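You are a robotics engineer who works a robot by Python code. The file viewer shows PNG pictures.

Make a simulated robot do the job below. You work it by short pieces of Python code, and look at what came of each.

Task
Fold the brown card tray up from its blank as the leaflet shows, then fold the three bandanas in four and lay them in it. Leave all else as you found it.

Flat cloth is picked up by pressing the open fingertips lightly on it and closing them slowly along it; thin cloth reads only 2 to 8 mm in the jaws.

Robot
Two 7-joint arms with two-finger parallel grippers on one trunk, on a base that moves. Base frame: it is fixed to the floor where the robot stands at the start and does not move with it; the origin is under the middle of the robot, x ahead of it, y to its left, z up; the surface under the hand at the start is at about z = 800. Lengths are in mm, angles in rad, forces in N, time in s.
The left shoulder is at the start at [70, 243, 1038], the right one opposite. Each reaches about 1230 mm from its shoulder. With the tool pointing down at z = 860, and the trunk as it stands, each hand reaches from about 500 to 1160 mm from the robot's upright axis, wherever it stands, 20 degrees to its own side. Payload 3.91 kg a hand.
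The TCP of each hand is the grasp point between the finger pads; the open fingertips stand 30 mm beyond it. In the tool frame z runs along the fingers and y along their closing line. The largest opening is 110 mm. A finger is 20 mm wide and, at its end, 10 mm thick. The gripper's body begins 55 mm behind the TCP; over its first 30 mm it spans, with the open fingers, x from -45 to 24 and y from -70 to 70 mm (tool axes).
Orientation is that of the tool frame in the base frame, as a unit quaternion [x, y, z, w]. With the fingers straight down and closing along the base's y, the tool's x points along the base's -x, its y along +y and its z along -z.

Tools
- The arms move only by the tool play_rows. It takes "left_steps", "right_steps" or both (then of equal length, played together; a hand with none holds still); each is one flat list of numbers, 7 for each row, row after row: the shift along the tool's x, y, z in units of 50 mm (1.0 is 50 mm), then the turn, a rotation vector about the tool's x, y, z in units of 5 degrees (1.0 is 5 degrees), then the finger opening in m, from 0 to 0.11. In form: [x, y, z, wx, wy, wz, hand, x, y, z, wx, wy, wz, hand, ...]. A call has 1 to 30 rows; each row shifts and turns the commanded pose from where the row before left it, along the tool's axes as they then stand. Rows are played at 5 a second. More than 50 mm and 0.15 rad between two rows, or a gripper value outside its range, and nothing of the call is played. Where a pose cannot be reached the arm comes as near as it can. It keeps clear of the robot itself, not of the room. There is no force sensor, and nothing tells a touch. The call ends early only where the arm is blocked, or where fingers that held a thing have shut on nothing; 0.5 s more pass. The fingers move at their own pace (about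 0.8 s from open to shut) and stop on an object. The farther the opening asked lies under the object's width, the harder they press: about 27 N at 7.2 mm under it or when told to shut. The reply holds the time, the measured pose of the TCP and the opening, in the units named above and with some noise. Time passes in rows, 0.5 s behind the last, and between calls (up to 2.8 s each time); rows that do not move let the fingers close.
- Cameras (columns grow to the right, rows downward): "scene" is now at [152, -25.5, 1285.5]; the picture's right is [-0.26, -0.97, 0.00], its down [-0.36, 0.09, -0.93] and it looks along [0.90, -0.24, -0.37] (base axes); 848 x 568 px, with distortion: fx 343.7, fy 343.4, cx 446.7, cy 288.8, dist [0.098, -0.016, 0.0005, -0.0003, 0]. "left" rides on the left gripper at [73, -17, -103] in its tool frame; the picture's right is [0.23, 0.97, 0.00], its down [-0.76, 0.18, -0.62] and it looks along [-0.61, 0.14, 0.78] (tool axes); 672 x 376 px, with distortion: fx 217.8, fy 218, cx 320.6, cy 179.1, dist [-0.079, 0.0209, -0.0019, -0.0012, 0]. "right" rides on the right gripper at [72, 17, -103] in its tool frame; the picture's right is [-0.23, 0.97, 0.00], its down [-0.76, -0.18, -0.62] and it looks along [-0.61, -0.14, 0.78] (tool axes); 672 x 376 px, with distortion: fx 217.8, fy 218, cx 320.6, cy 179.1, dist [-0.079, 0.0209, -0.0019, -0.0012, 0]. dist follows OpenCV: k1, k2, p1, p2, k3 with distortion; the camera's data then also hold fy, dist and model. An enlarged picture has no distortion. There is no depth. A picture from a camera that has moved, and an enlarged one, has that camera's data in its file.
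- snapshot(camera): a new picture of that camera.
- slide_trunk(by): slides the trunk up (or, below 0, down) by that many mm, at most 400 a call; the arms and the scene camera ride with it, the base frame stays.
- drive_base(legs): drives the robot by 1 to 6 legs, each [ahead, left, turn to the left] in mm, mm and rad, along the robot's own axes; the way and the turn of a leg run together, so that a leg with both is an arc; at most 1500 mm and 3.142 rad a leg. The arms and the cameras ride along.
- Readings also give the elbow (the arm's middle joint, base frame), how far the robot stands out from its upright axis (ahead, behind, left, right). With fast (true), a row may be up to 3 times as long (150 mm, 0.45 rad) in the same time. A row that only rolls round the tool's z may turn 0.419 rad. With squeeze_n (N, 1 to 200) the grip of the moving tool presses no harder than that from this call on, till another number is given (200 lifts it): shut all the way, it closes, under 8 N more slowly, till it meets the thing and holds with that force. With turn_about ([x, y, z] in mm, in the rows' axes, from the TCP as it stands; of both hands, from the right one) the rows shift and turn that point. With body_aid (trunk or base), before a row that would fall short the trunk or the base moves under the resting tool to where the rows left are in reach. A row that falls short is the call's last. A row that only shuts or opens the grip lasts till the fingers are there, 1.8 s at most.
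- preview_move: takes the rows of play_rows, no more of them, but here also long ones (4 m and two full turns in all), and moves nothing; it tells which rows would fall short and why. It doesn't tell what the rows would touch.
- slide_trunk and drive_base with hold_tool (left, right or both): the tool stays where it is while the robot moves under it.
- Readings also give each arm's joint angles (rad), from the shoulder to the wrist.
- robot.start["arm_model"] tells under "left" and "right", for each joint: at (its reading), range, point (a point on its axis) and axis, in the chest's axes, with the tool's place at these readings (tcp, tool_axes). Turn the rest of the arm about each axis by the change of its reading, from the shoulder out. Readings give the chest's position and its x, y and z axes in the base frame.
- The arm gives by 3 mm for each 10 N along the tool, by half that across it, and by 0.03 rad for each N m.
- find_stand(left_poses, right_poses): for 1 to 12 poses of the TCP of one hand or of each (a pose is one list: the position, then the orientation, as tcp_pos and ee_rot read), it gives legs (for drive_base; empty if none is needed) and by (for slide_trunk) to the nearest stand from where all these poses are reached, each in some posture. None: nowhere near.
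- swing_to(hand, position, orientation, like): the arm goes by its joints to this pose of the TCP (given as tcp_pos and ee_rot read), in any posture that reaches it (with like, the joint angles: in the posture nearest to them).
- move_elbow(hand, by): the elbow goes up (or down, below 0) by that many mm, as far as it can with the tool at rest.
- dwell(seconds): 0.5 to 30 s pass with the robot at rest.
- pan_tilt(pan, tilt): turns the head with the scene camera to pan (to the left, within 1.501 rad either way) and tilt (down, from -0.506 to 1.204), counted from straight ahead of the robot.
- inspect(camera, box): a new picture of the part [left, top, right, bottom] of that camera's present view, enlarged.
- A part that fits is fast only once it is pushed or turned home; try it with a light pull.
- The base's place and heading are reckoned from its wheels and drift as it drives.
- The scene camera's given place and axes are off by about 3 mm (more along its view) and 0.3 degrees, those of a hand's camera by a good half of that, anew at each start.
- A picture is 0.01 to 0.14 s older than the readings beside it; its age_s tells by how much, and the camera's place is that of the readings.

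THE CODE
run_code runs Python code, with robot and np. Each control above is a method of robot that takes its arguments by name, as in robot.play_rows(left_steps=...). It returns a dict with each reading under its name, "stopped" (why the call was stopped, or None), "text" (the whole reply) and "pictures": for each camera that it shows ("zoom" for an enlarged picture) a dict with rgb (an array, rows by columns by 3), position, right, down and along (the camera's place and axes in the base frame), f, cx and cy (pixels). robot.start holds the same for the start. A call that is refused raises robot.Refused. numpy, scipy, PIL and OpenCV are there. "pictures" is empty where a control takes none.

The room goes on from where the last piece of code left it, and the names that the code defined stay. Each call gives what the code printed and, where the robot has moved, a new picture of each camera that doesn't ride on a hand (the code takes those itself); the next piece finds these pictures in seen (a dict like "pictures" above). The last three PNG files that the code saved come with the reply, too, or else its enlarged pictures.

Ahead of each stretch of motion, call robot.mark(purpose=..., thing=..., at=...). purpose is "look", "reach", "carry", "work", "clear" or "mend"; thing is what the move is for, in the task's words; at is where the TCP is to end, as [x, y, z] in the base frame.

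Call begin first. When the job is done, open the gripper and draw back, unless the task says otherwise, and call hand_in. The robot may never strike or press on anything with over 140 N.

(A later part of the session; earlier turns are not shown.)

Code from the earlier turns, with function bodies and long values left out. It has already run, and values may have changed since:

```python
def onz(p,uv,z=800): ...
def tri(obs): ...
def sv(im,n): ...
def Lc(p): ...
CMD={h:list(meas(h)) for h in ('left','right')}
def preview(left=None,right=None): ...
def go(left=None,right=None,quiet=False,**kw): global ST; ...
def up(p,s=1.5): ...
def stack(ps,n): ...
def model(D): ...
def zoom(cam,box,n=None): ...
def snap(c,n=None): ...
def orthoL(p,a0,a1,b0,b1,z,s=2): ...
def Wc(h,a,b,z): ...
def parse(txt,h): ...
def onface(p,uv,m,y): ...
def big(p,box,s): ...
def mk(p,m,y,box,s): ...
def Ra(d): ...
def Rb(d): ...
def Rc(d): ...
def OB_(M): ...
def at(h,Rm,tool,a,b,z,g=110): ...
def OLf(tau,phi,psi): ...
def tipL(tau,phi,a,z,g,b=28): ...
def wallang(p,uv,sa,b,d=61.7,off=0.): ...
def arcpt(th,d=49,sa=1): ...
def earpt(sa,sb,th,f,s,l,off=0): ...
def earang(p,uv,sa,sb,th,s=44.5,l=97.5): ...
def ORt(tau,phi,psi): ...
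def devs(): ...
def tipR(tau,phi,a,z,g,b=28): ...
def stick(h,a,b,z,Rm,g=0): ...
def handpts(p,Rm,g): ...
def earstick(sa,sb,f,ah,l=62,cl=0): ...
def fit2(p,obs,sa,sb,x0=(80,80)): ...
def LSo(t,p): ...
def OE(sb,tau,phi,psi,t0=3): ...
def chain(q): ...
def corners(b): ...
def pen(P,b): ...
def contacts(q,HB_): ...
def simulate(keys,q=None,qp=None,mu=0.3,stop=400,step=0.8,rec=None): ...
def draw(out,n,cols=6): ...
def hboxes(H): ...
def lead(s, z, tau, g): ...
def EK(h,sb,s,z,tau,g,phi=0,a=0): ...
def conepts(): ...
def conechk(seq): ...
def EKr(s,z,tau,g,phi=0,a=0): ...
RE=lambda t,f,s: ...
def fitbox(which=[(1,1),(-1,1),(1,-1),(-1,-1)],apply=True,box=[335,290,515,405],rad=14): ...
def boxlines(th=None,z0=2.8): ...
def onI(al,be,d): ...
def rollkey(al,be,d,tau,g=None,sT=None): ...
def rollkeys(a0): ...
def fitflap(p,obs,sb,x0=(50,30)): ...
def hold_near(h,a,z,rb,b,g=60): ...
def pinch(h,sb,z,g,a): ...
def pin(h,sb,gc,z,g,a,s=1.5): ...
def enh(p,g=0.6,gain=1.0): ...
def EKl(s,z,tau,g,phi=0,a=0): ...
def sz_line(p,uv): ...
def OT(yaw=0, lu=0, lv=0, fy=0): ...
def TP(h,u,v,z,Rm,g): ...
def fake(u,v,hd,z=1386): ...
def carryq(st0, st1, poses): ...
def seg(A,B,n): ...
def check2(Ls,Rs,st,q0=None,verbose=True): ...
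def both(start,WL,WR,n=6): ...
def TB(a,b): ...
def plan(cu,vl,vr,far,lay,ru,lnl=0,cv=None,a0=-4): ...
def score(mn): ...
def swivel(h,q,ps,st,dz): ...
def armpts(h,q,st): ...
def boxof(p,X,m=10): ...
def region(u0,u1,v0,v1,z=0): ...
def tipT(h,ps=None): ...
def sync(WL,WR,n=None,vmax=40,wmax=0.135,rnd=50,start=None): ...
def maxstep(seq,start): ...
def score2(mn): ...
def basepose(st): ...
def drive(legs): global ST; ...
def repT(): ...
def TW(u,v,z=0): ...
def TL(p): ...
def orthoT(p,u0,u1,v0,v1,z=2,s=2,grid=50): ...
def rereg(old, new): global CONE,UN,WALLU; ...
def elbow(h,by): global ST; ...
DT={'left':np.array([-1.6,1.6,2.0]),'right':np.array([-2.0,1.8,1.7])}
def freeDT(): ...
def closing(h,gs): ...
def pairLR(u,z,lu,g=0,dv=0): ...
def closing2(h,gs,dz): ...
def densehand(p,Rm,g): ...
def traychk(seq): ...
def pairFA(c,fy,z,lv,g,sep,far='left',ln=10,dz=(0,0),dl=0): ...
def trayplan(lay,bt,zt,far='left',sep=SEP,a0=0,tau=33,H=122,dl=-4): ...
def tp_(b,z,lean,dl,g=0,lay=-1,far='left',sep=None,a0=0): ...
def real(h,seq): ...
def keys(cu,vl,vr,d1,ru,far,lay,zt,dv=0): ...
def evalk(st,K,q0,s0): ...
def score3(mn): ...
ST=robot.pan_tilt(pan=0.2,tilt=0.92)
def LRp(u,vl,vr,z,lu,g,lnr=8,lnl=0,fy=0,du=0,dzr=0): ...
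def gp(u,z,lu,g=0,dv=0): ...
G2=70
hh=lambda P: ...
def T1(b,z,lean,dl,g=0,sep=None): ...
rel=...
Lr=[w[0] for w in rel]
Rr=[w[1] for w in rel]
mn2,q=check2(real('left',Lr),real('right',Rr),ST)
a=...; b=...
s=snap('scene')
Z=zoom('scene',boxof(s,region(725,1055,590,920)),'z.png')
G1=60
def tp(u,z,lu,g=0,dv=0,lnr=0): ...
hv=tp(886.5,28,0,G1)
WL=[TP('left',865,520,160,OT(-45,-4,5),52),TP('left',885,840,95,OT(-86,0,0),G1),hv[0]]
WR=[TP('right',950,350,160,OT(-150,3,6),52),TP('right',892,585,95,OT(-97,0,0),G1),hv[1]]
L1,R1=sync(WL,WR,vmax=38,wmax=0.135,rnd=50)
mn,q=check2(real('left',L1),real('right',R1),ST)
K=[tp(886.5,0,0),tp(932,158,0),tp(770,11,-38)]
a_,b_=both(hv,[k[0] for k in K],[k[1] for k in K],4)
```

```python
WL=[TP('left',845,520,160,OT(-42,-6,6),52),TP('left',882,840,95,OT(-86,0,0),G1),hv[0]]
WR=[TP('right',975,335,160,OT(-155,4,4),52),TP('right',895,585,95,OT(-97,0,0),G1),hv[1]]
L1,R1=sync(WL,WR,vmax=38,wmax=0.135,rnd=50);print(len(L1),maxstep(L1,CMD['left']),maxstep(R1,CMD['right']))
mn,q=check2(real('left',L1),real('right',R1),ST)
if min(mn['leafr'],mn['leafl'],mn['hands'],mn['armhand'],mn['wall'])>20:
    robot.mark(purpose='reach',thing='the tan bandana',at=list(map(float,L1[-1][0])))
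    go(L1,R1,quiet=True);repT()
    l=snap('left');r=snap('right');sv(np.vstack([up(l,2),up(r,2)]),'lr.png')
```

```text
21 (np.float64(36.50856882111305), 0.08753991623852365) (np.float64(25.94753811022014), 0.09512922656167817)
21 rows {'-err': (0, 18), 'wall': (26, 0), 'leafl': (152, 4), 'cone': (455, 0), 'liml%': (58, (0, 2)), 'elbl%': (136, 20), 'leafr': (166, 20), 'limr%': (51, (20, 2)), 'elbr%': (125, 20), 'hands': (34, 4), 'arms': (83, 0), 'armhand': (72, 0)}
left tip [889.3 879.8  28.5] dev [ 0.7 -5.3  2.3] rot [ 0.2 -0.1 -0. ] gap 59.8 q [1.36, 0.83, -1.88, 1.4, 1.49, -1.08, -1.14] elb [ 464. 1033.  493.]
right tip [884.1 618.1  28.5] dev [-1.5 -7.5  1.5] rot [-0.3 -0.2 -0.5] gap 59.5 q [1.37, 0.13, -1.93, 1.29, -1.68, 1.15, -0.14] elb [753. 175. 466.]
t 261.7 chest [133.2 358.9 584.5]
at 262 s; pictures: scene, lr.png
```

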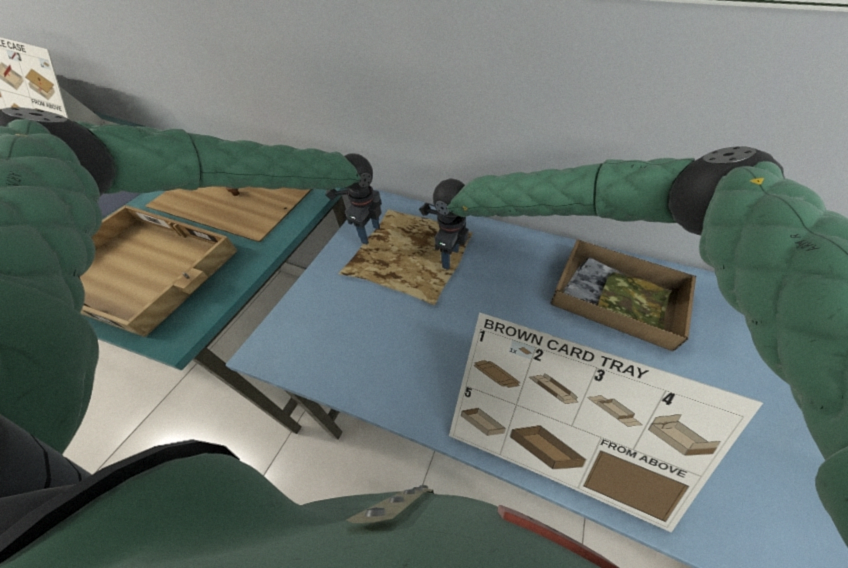

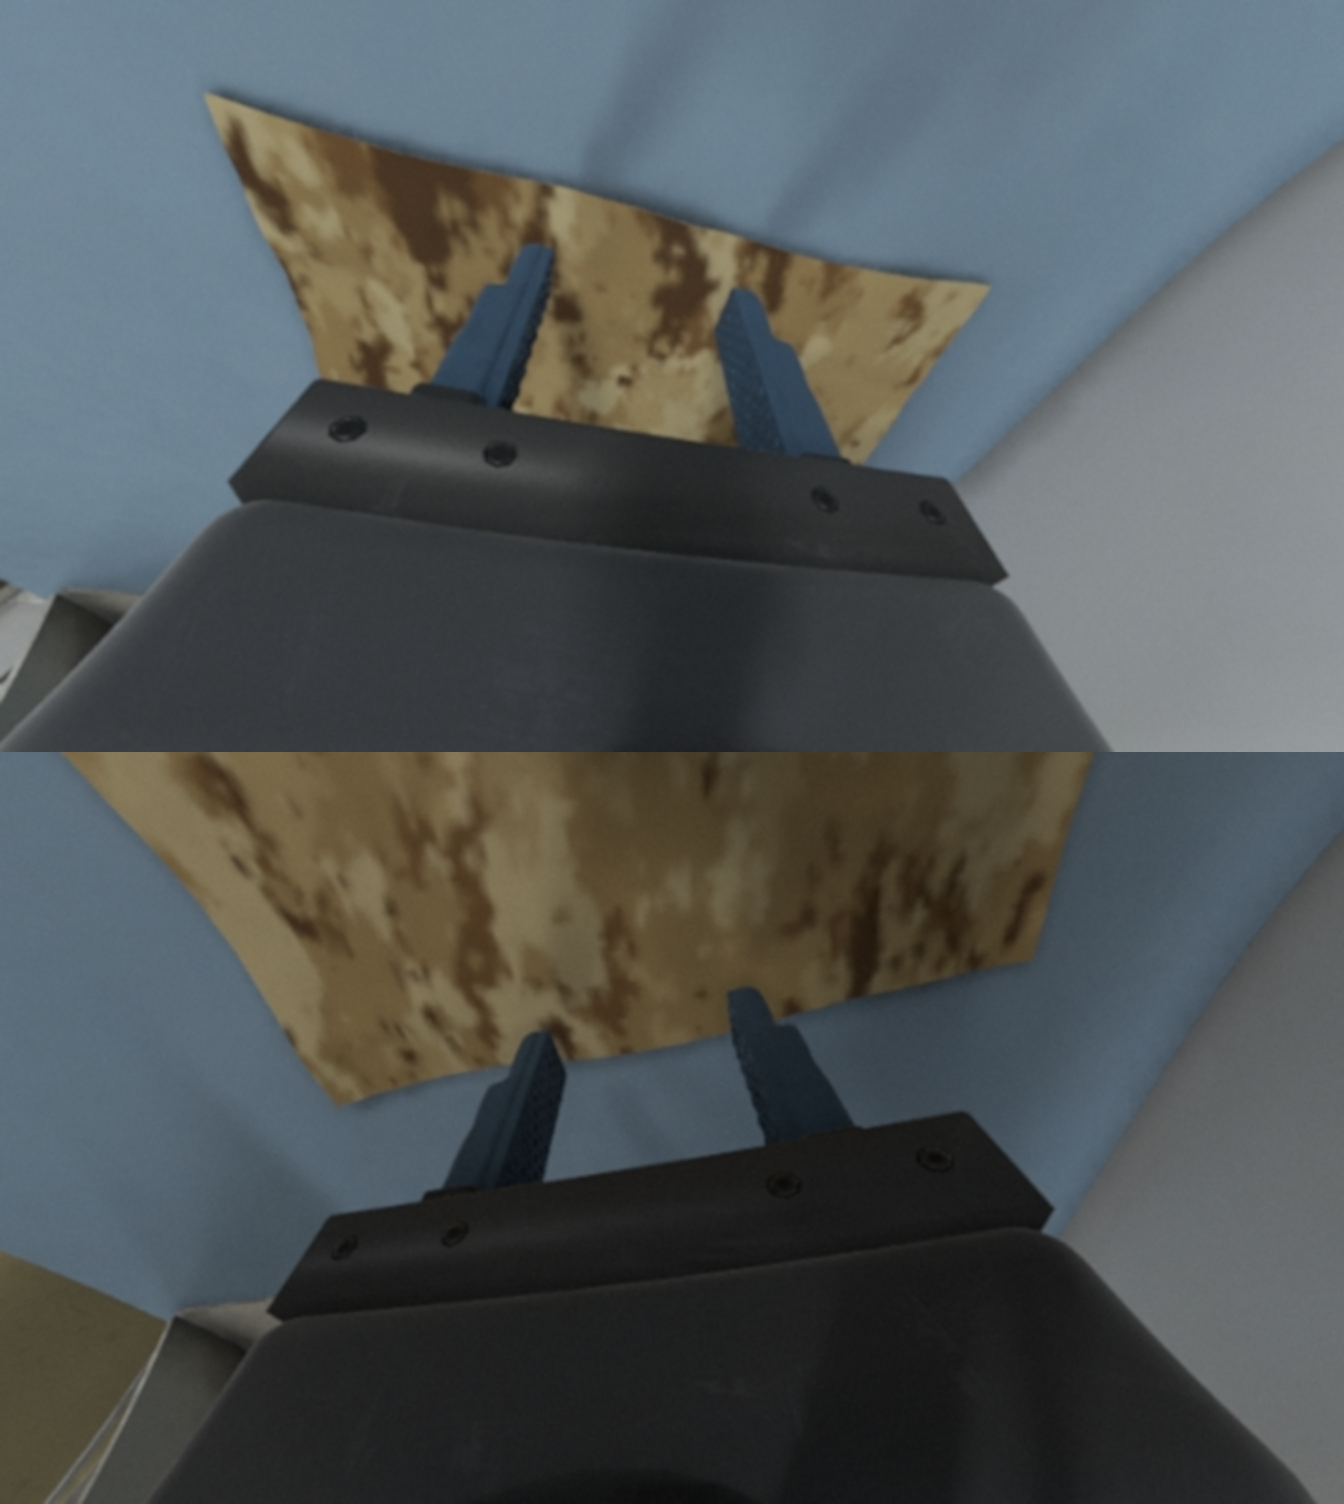

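```python
freeDT()
cl_=[TL(x) for x in onz(l,hh([[204,93],[992,287]]),801.5)];cr_=[TL(x) for x in onz(r,hh([[339,1106-752],[1033,958-752]]),801.5)]
print(cl_,cr_,np.mean(cl_,0),np.mean(cr_,0))
if abs(np.mean(cl_,0)[0]-887.5)<4 and abs(np.mean(cr_,0)[0]-884)<4:
    dn=[tp(886.5,z,0,G1) for z in(13,3.5,-2.0)]
    robot.mark(purpose='reach',thing='the tan bandana',at=list(map(float,dn[-1][0][0])))
    go([w[0] for w in dn],[w[1] for w in dn],quiet=True);repT()
    cl=[tp(886.5,z,0,g) for z,g in((-2,54),(-2,48),(-2,42),(-2,36),(-2,30),(-2,24),(-1.6,18),(-0.6,10),(0.6,0),(1.8,0),(3,0))]
    robot.mark(purpose='work',thing='the tan bandana (first fold)',at=list(map(float,cl[-1][0][0])))
    go([w[0] for w in cl],[w[1] for w in cl],quiet=True);repT()
    a=zoom('left',[270,90,390,190]);b=zoom('right',[260,70,380,170])
    sv(np.hstack([enh(a,.8),enh(b,.8)]),'z2.png')
    Z=zoom('scene',boxof(s,region(725,1055,590,920)))
    sv(orthoT(Z,700,1080,560,960,1.5,2.5),'t.png')
```

```text
[array([736.7, 910.7,   1.5]), array([1039.5,  899.5,    1.5])] [array([730.4, 606.8,   1.5]), array([1036.4,  599.2,    1.5])] [888.1 905.1   1.5] [883.4 603.    1.5]
left tip [889.1 879.9   1.1] dev [ 0.8 -5.4  5.4] rot [ 0.2 -0.1 -0. ] gap 59.8 q [1.33, 0.81, -1.9, 1.36, 1.49, -1.05, -1.15] elb [ 472. 1025.  480.]
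right tip [884.3 618.9   1.4] dev [-1.2 -7.5  4.9] rot [-0.2 -0.1 -0.5] gap 59.5 q [1.34, 0.11, -1.94, 1.25, -1.69, 1.12, -0.17] elb [748. 183. 448.]
t 262.8 chest [131.5 357.6 584.7]
left tip [888.7 879.5   3.3] dev [ 0.4 -5.6  2.6] rot [-0.3 -0.  -0.2] gap 2.2 q [1.33, 0.81, -1.89, 1.37, 1.49, -1.05, -1.16] elb [ 469. 1027.  481.]
right tip [884.4 618.9   3. ] dev [-1.  -7.5  1.5] rot [-0.   0.2 -0.1] gap 2.2 q [1.34, 0.11, -1.94, 1.26, -1.69, 1.13, -0.17] elb [748. 181. 449.]
t 265.8 chest [133.2 358.7 584.3]
at 266 s; pictures: scene, z2.png, t.png
```

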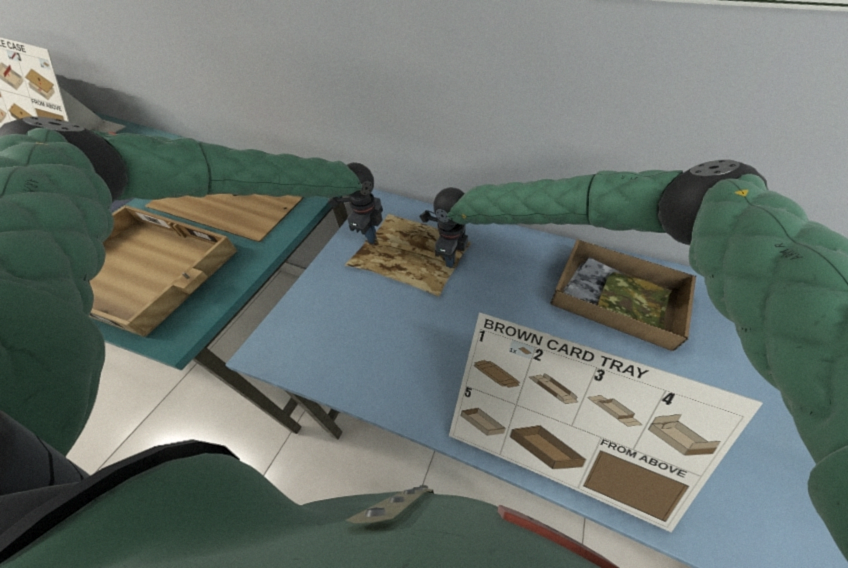

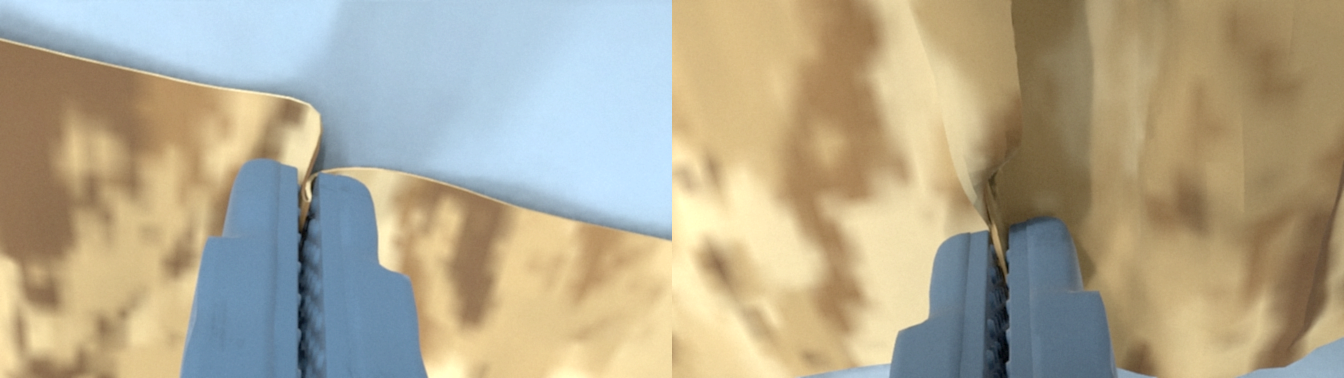

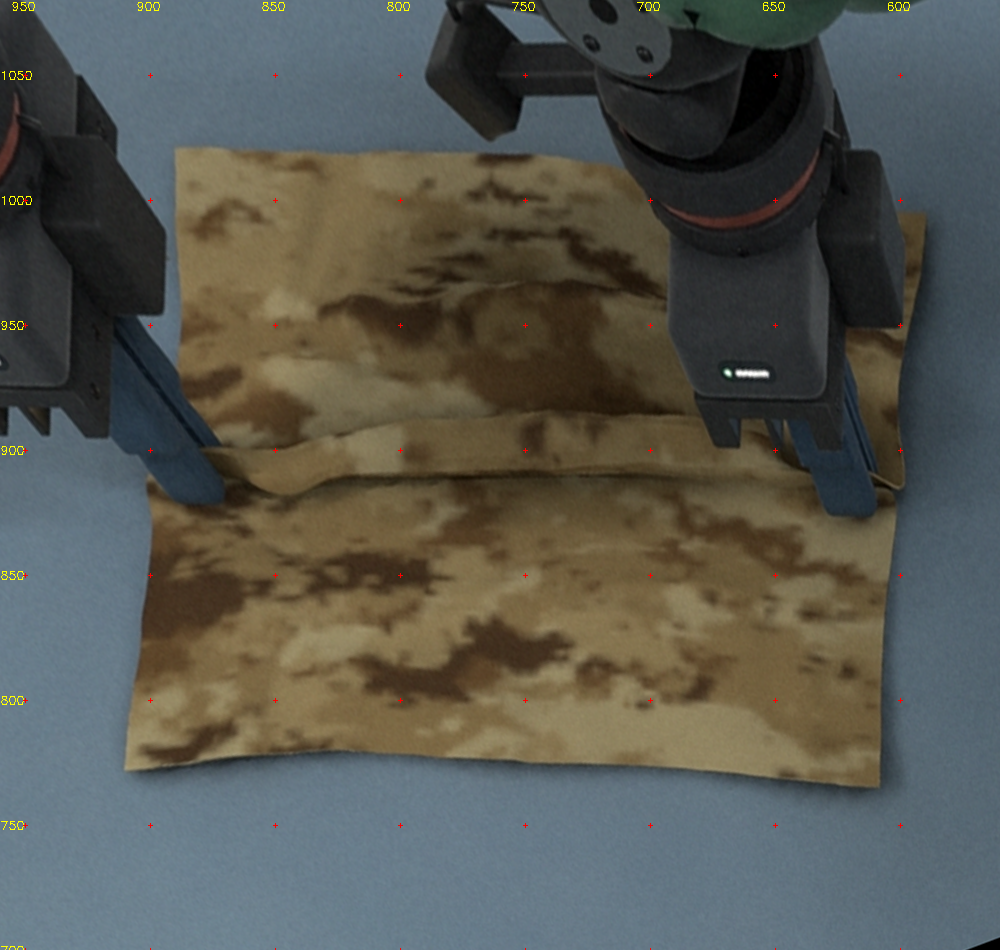

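```python
def lp(du,z,g): return TP('left',889+du,880,z,OT(-91.4,0,0),g)
seq=[lp(3,3.4,9),lp(7,3.4,17),lp(10,3.4,23),lp(10,3.2,23),lp(10,-1.8,23),lp(10,-2,23),lp(7.5,-2,18),lp(4.5,-1.2,12),lp(1.5,0,4),lp(0,1.5,0),lp(0,3,0)]
robot.mark(purpose='mend',thing='the tan bandana (even up the pinch)',at=list(map(float,seq[-1][0])))
go(seq,None,quiet=True);repT()
a=zoom('left',[270,90,390,190]);sv(enh(a,.8),'z2.png')
Z=zoom('scene',boxof(s,region(725,1055,590,920)))
sv(orthoT(Z,700,1080,560,960,1.5,2.5),'t.png')
```

```text
left tip [888.7 879.7   2.7] dev [ 0.3 -5.5  2. ] rot [-0.1 -0.2 -0.2] gap 1.9 q [1.33, 0.81, -1.88, 1.37, 1.48, -1.05, -1.15] elb [ 468. 1027.  479.]
right tip [884.3 618.9   2.9] dev [-1.  -7.5  1.4] rot [-0.1  0.2 -0.1] gap 2.2 q [1.34, 0.11, -1.94, 1.25, -1.69, 1.13, -0.17] elb [748. 181. 449.]
t 268.3 chest [133.1 358.8 584.3]
at 268 s; pictures: scene, z2.png, t.png
```

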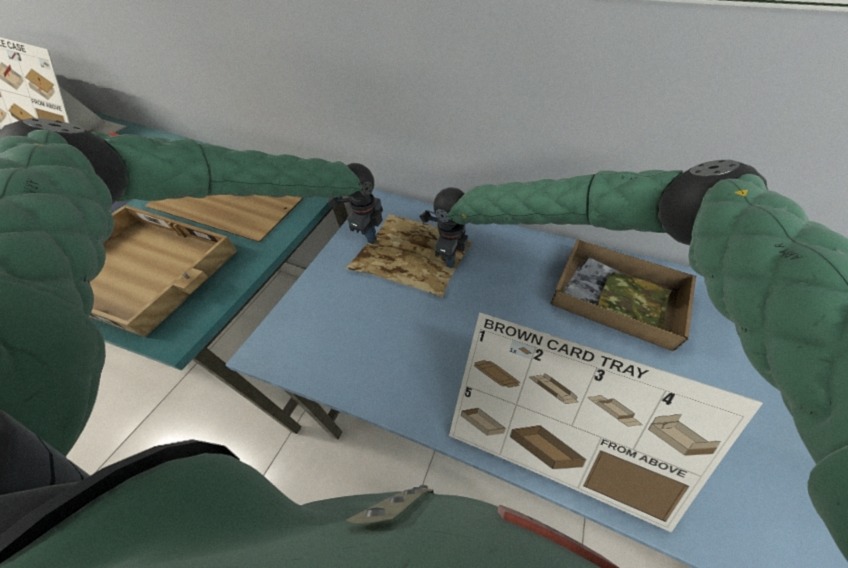

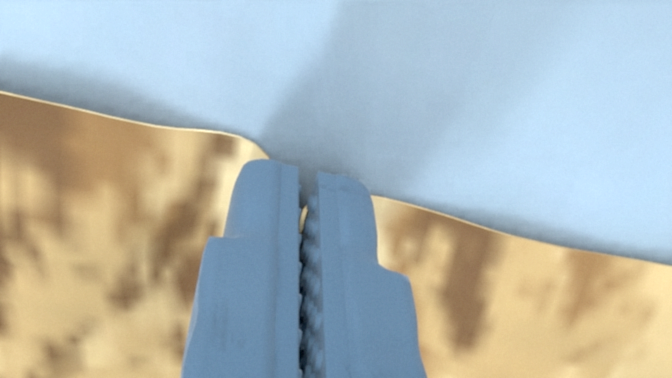

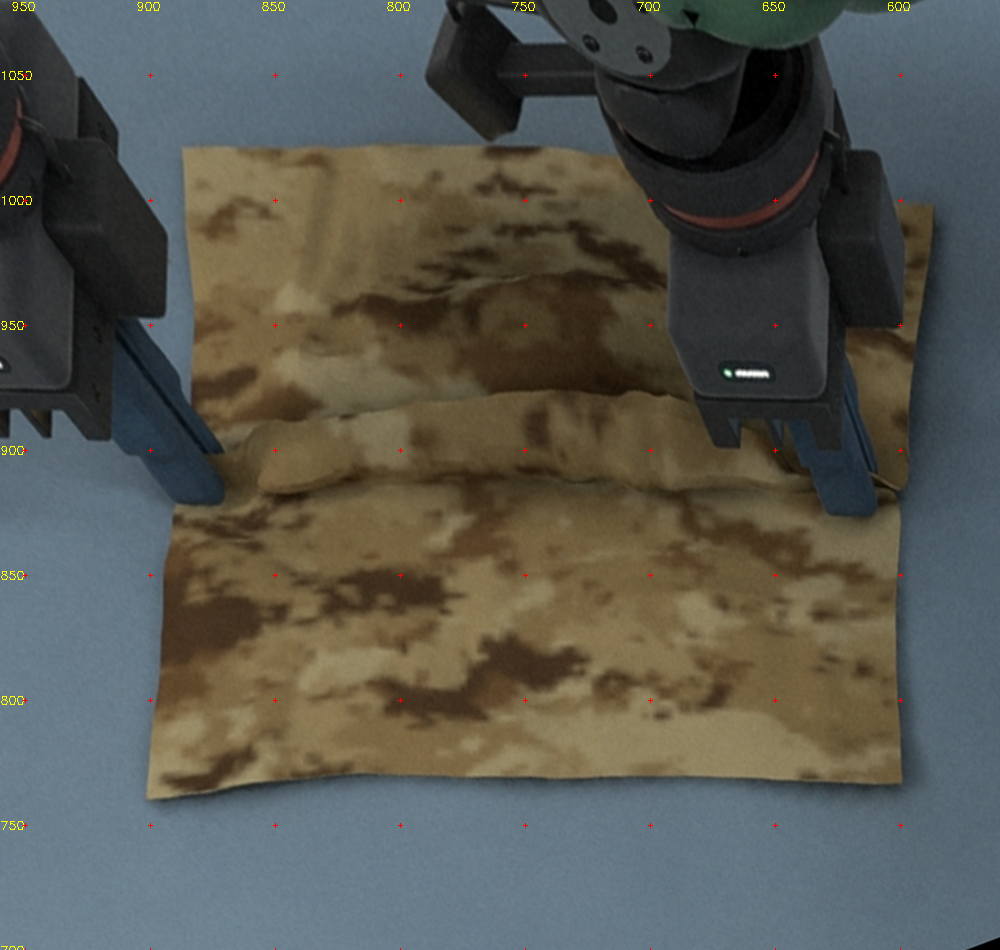

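```python
def tp2(u,z,lu,g=0,w=6): return LRp(u,880+w,619,z,lu,g,lnr=0,fy=-1.4,du=2.5)
W1=[tp2(892,48,0,0,2),tp2(914,122,0,0,5),tp2(934,156,0)]
W2=[tp2(918,132,-3),tp2(881,109,-10),tp2(822,59,-25),tp2(771,11,-38)]
La,Ra_=sync([w[0] for w in W1],[w[1] for w in W1],vmax=24,rnd=30)
Lb,Rb_=sync([w[0] for w in W2],[w[1] for w in W2],vmax=22,rnd=20,start=W1[-1])
mn,q=check2(real('left',La+Lb),real('right',Ra_+Rb_),ST)
robot.mark(purpose='work',thing='the tan bandana (first fold)',at=list(map(float,Lb[-1][0])))
if min(mn['leafr'],mn['hands'])>25 and mn['-err']>-1:
    go(La,Ra_,quiet=True);repT()
    Zh=zoom('scene',[310,160,510,320],'zh.png')
    if min(ST['left_finger_gap'],ST['right_finger_gap'])>1.2 and not ST['stopped']:
        go(Lb,Rb_,quiet=True);repT()
        Z=zoom('scene',boxof(s,region(700,950,580,930)),'z.png')
        sv(orthoT(Z,700,960,560,960,2,2.5),'t.png')
```

```text
22 rows {'-err': (0, 19), 'wall': (141, 8), 'leafl': (377, 21), 'cone': (809, 0), 'liml%': (66, (21, 4)), 'elbl%': (135, 0), 'leafr': (49, 21), 'limr%': (37, (21, 3)), 'elbr%': (124, 0), 'hands': (105, 0), 'arms': (161, 0), 'armhand': (125, 0)}
left tip [935.8 886.  155.8] dev [-0.1 -5.2  2.1] rot [-0.1 -0.2 -0.2] gap 1.9 q [1.49, 0.83, -1.83, 1.39, 1.57, -1.23, -1.19] elb [ 474. 1034.  548.]
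right tip [931.8 618.5 155.8] dev [-1.1 -7.9  1.3] rot [-0.1  0.2 -0.1] gap 2.2 q [1.5, 0.15, -1.86, 1.3, -1.57, 1.26, -0.23] elb [764. 161. 538.]
t 270.6 chest [133.7 358.6 587.2]
left tip [773.  886.1  11. ] dev [ 0.2 -5.1  2.4] rot [-0.   0.1 -0.1] gap 1.9 q [1.09, 1.17, -1.77, 1.86, 0.4, -0.61, -0.39] elb [ 281. 1114.  466.]
right tip [769.  619.8  10.8] dev [-1.  -6.7  1.3] rot [-0.  -0.1 -0.2] gap 2.2 q [1.42, 0.02, -2.21, 1.69, -2.48, 1.32, 0.7] elb [748. 226. 481.]
t 274.5 chest [129.7 359.9 584.9]
at 275 s; pictures: scene, zh.png, z.png, t.png
```

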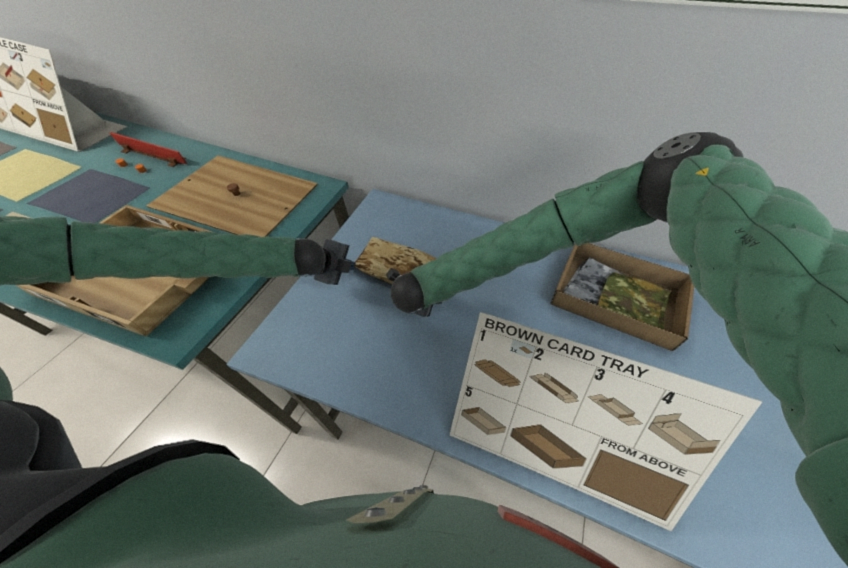

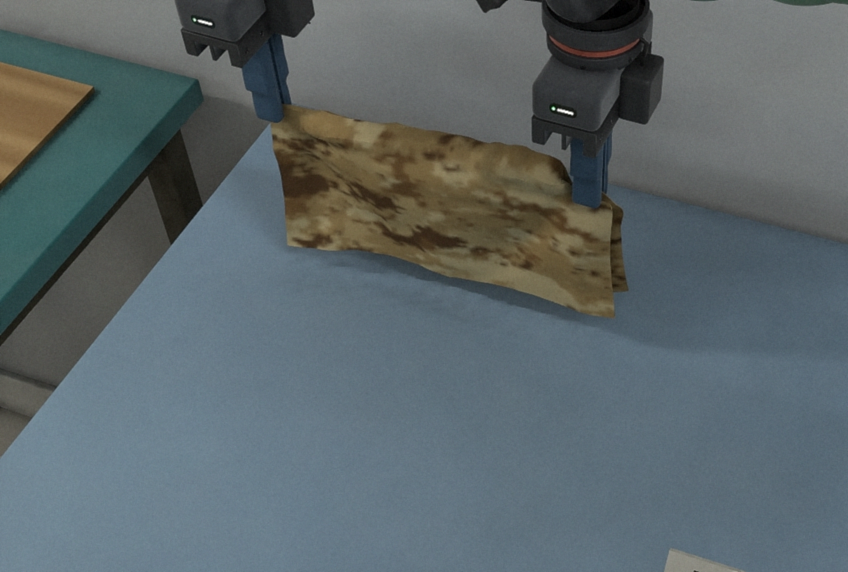

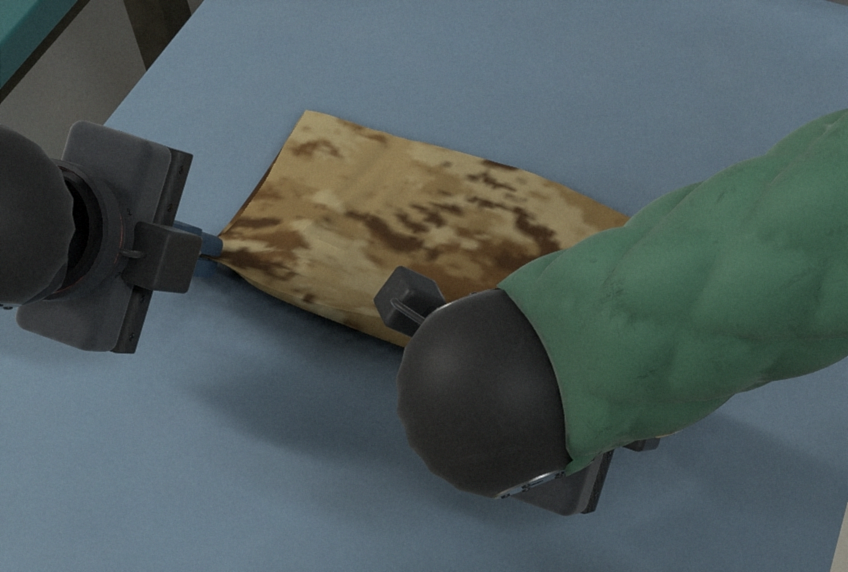

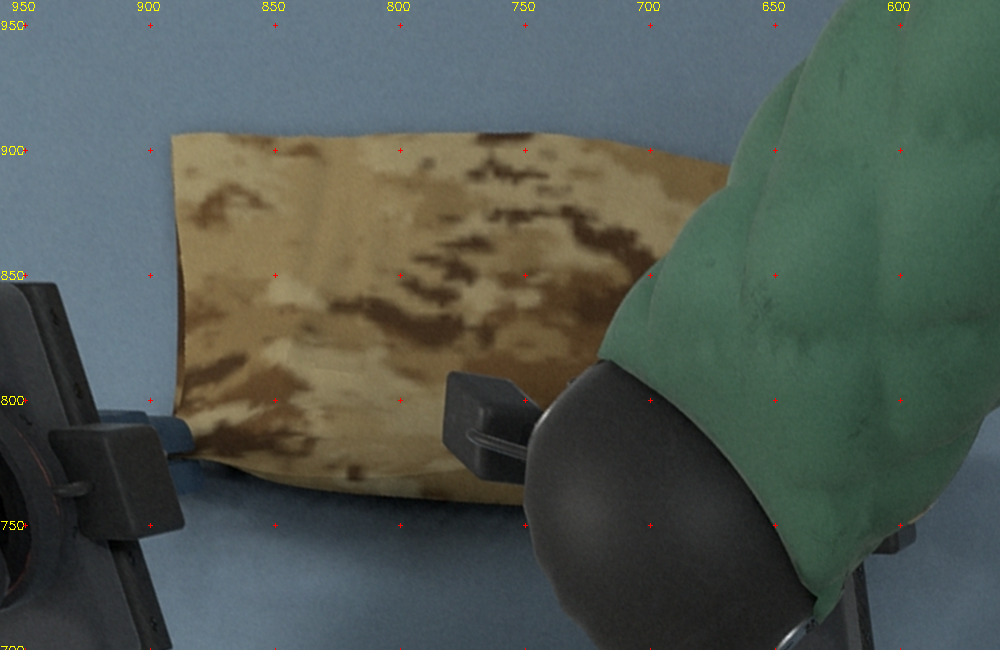

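```python
a=zoom('left',[290,60,530,250]);b=zoom('right',[290,0,560,180])
sv(np.hstack([enh(a,.8),enh(b,.8)]),'z2.png')
sv(np.hstack([orthoT(p,720,940,570,930,2,2) for p in(a,b)]),'t.png')
```

```text
at 275 s; pictures: z2.png, t.png
```

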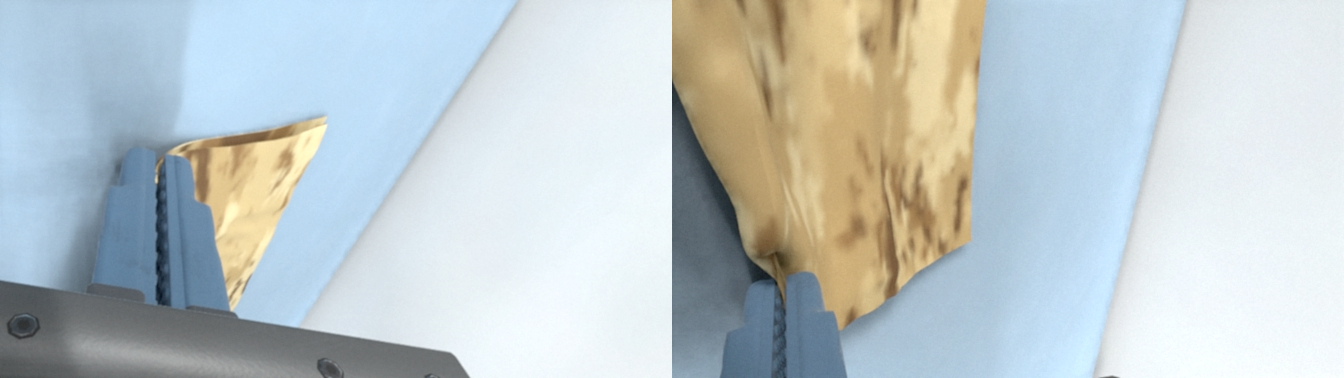

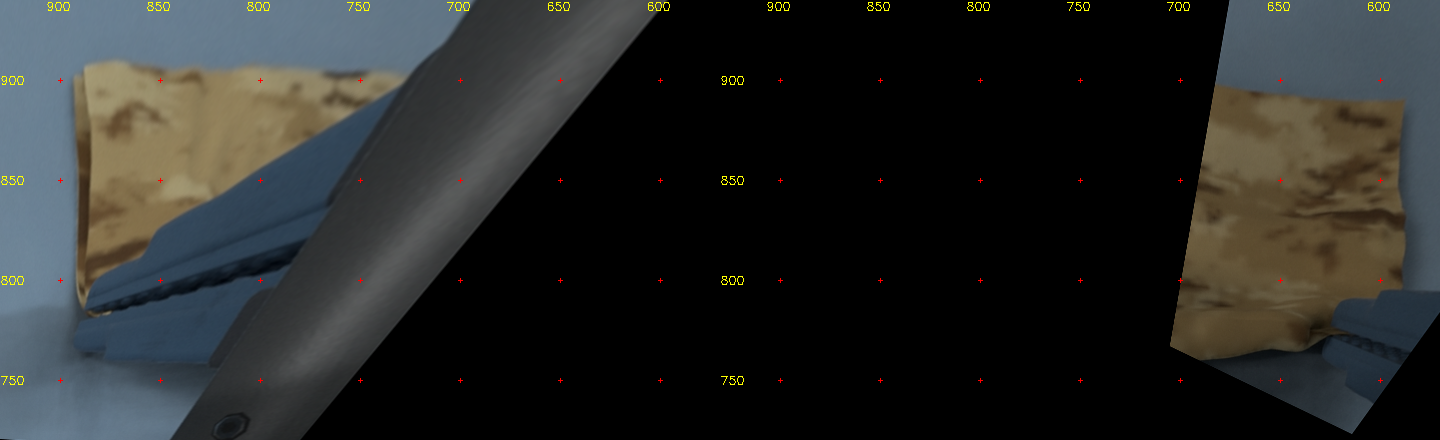

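```python
DT['left']=np.array([0.2,-5.1,2.4]);DT['right']=np.array([-1.0,-6.7,1.3])
rel=[tp2(770,14,-38,12),tp2(770,14,-38,16),tp2(764,21,-38,24),tp2(754,38,-34,30)]
WL=[TP('left',735,880,88,OT(-74,-20,0),44)]
WR=[TP('right',790,605,95,OT(-106,-10,0),44)]
a_,b_=sync(WL,WR,start=rel[-1],n=6)
L5=[w[0] for w in rel]+a_;R5=[w[1] for w in rel]+b_
print(maxstep(L5,CMD['left']),maxstep(R5,CMD['right']));mn,q=check2(real('left',L5),real('right',R5),ST)
robot.mark(purpose='clear',thing='the tan bandana',at=list(map(float,L5[-1][0])))
if max(maxstep(L5,CMD['left'])[1],maxstep(R5,CMD['right'])[1])<0.15 and mn['leafr']>30:
    go(L5,R5,quiet=True);repT()
    l=snap('left');r=snap('right');stack([l,r],'lr.png')
    Z=zoom('scene',boxof(s,region(730,930,570,910)),'z.png')
    sv(np.vstack([orthoT(p,720,940,560,920,3,2.5) for p in(Z,r)]),'t.png')
```

```text
(np.float64(20.033744576255728), 0.08553685792196924) (np.float64(20.033744576255778), 0.10754388947382605)
10 rows {'-err': (0, 3), 'wall': (300, 9), 'leafl': (365, 9), 'cone': (800, 9), 'liml%': (56, (9, 4)), 'elbl%': (185, 0), 'leafr': (47, 2), 'limr%': (36, (0, 3)), 'elbr%': (166, 9), 'hands': (106, 5), 'arms': (166, 4), 'armhand': (128, 5)}
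left tip [735.5 880.6  87.8] dev [ 0.5 -4.4  2.1] rot [-0.1 -0.5 -0.4] gap 44.0 q [1.29, 1.23, -1.81, 1.97, 0.97, -0.88, -0.48] elb [ 273. 1125.  517.]
right tip [789.5 604.7  95. ] dev [-1.6 -6.9  1.3] rot [-0.1 -0.3 -0.2] gap 44.5 q [1.45, 0.2, -1.95, 1.68, -1.94, 1.22, 0.48] elb [763. 137. 510.]
t 278.2 chest [130.3 359.  585.1]
[(376, 672, 3), (376, 672, 3)]
at 278 s; pictures: scene, lr.png, z.png, t.png
```

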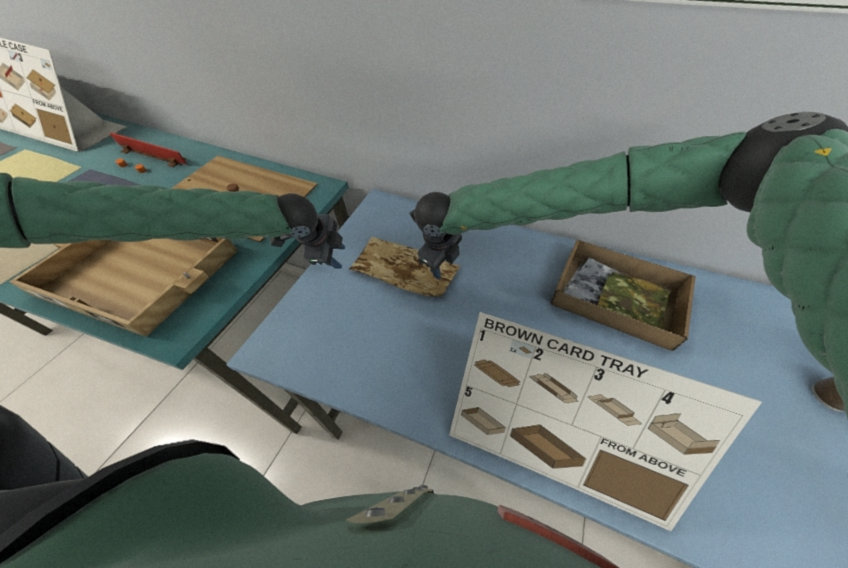

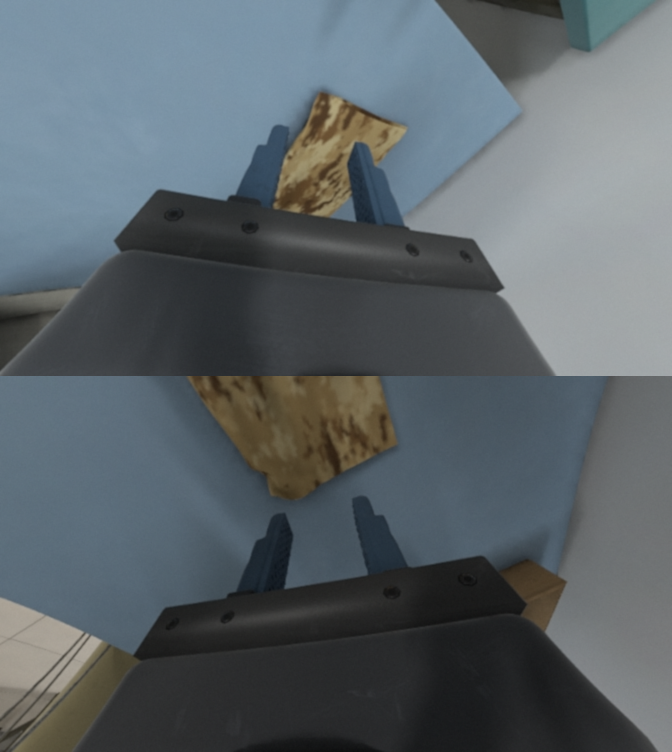

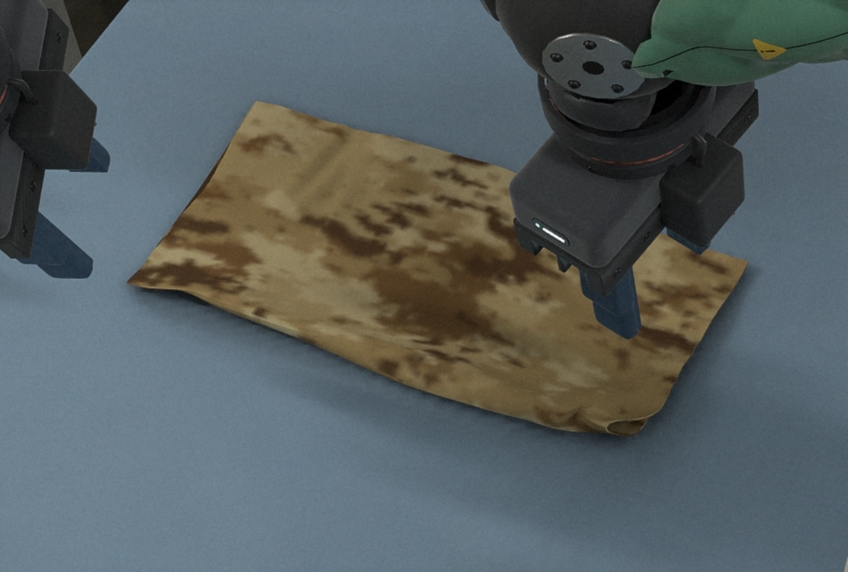

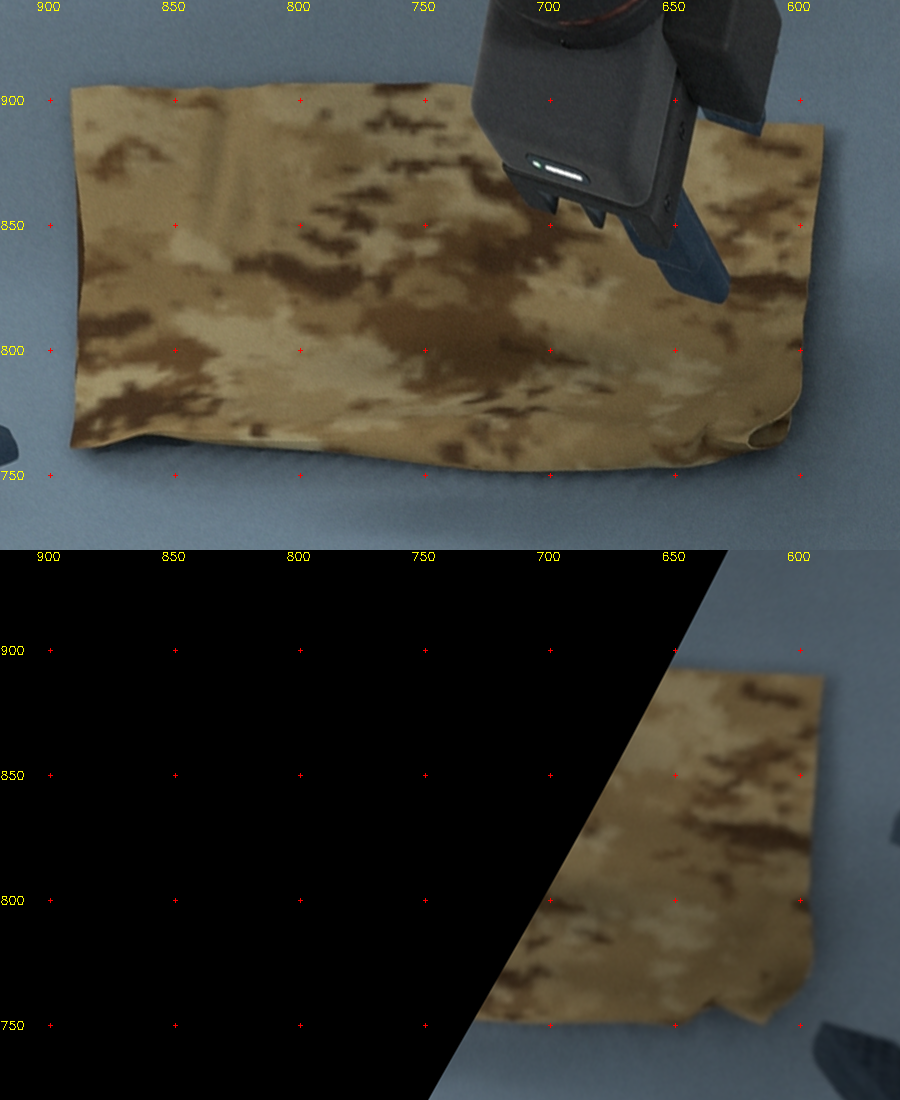

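```python
C2=(823,741.6);FY=-1.3;SEP=104
DT['left']=np.array([0.8,-4.4,1.5]);DT['right']=np.array([-1.4,-6.8,1.0])
h1=pairFA(C2,FY,62,0,G2,160,'right',ln=11);h2=pairFA(C2,FY,24,0,G2,112,'right')
WL=[TP('left',735,800,88,OT(-30,-13,0),G2),h1[0],h2[0]]
WR=[TP('right',915,680,95,OT(-158,10,0),G2),h1[1],h2[1]]
L5,R5=sync(WL,WR,vmax=35,rnd=25)
print(maxstep(L5,CMD['left']),maxstep(R5,CMD['right']))
mn,q=check2(real('left',L5),real('right',R5),ST);preview(L5,R5)
if mn['hands']>13 and mn['leafr']>30 and mn['-err']>-1:
    robot.mark(purpose='reach',thing='the tan bandana (second fold)',at=list(map(float,L5[-1][0])))
    go(L5,R5,quiet=True);repT()
    l=snap('left');r=snap('right');sv(np.vstack([up(l,2),up(r,2)]),'lr.png')
    b=zoom('right',[140,40,560,190]);sv(up(dict(rgb=enh(b,.8)),1.6),'z2.png')
```

```text
(np.float64(21.6257442828533), 0.12624138882633884) (np.float64(23.077185958315994), 0.13423078145977962)
13 rows {'-err': (0, 6), 'wall': (100, 7), 'leafl': (259, 10), 'cone': (805, 0), 'liml%': (54, (5, 4)), 'elbl%': (185, 12), 'leafr': (114, 12), 'limr%': (26, (10, 2)), 'elbr%': (80, 10), 'hands': (28, 12), 'arms': (78, 12), 'armhand': (70, 12)}
every row is in reach
left tip [766.4 742.9  24.3] dev [ 0.  -4.3  1.8] rot [-0.  -0.3 -0.1] gap 70.2 q [1.12, 0.95, -1.67, 1.88, 1.0, -1.1, 0.9] elb [ 387. 1065.  433.]
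right tip [880.  740.   23.5] dev [-0.4 -7.1  0.5] rot [-0.1 -0.  -0.5] gap 70.6 q [1.26, -0.12, -1.78, 0.87, -1.55, 1.3, 1.19] elb [708. 304. 414.]
t 281.3 chest [131.8 359.9 584.3]
at 281 s; pictures: scene, lr.png, z2.png
```

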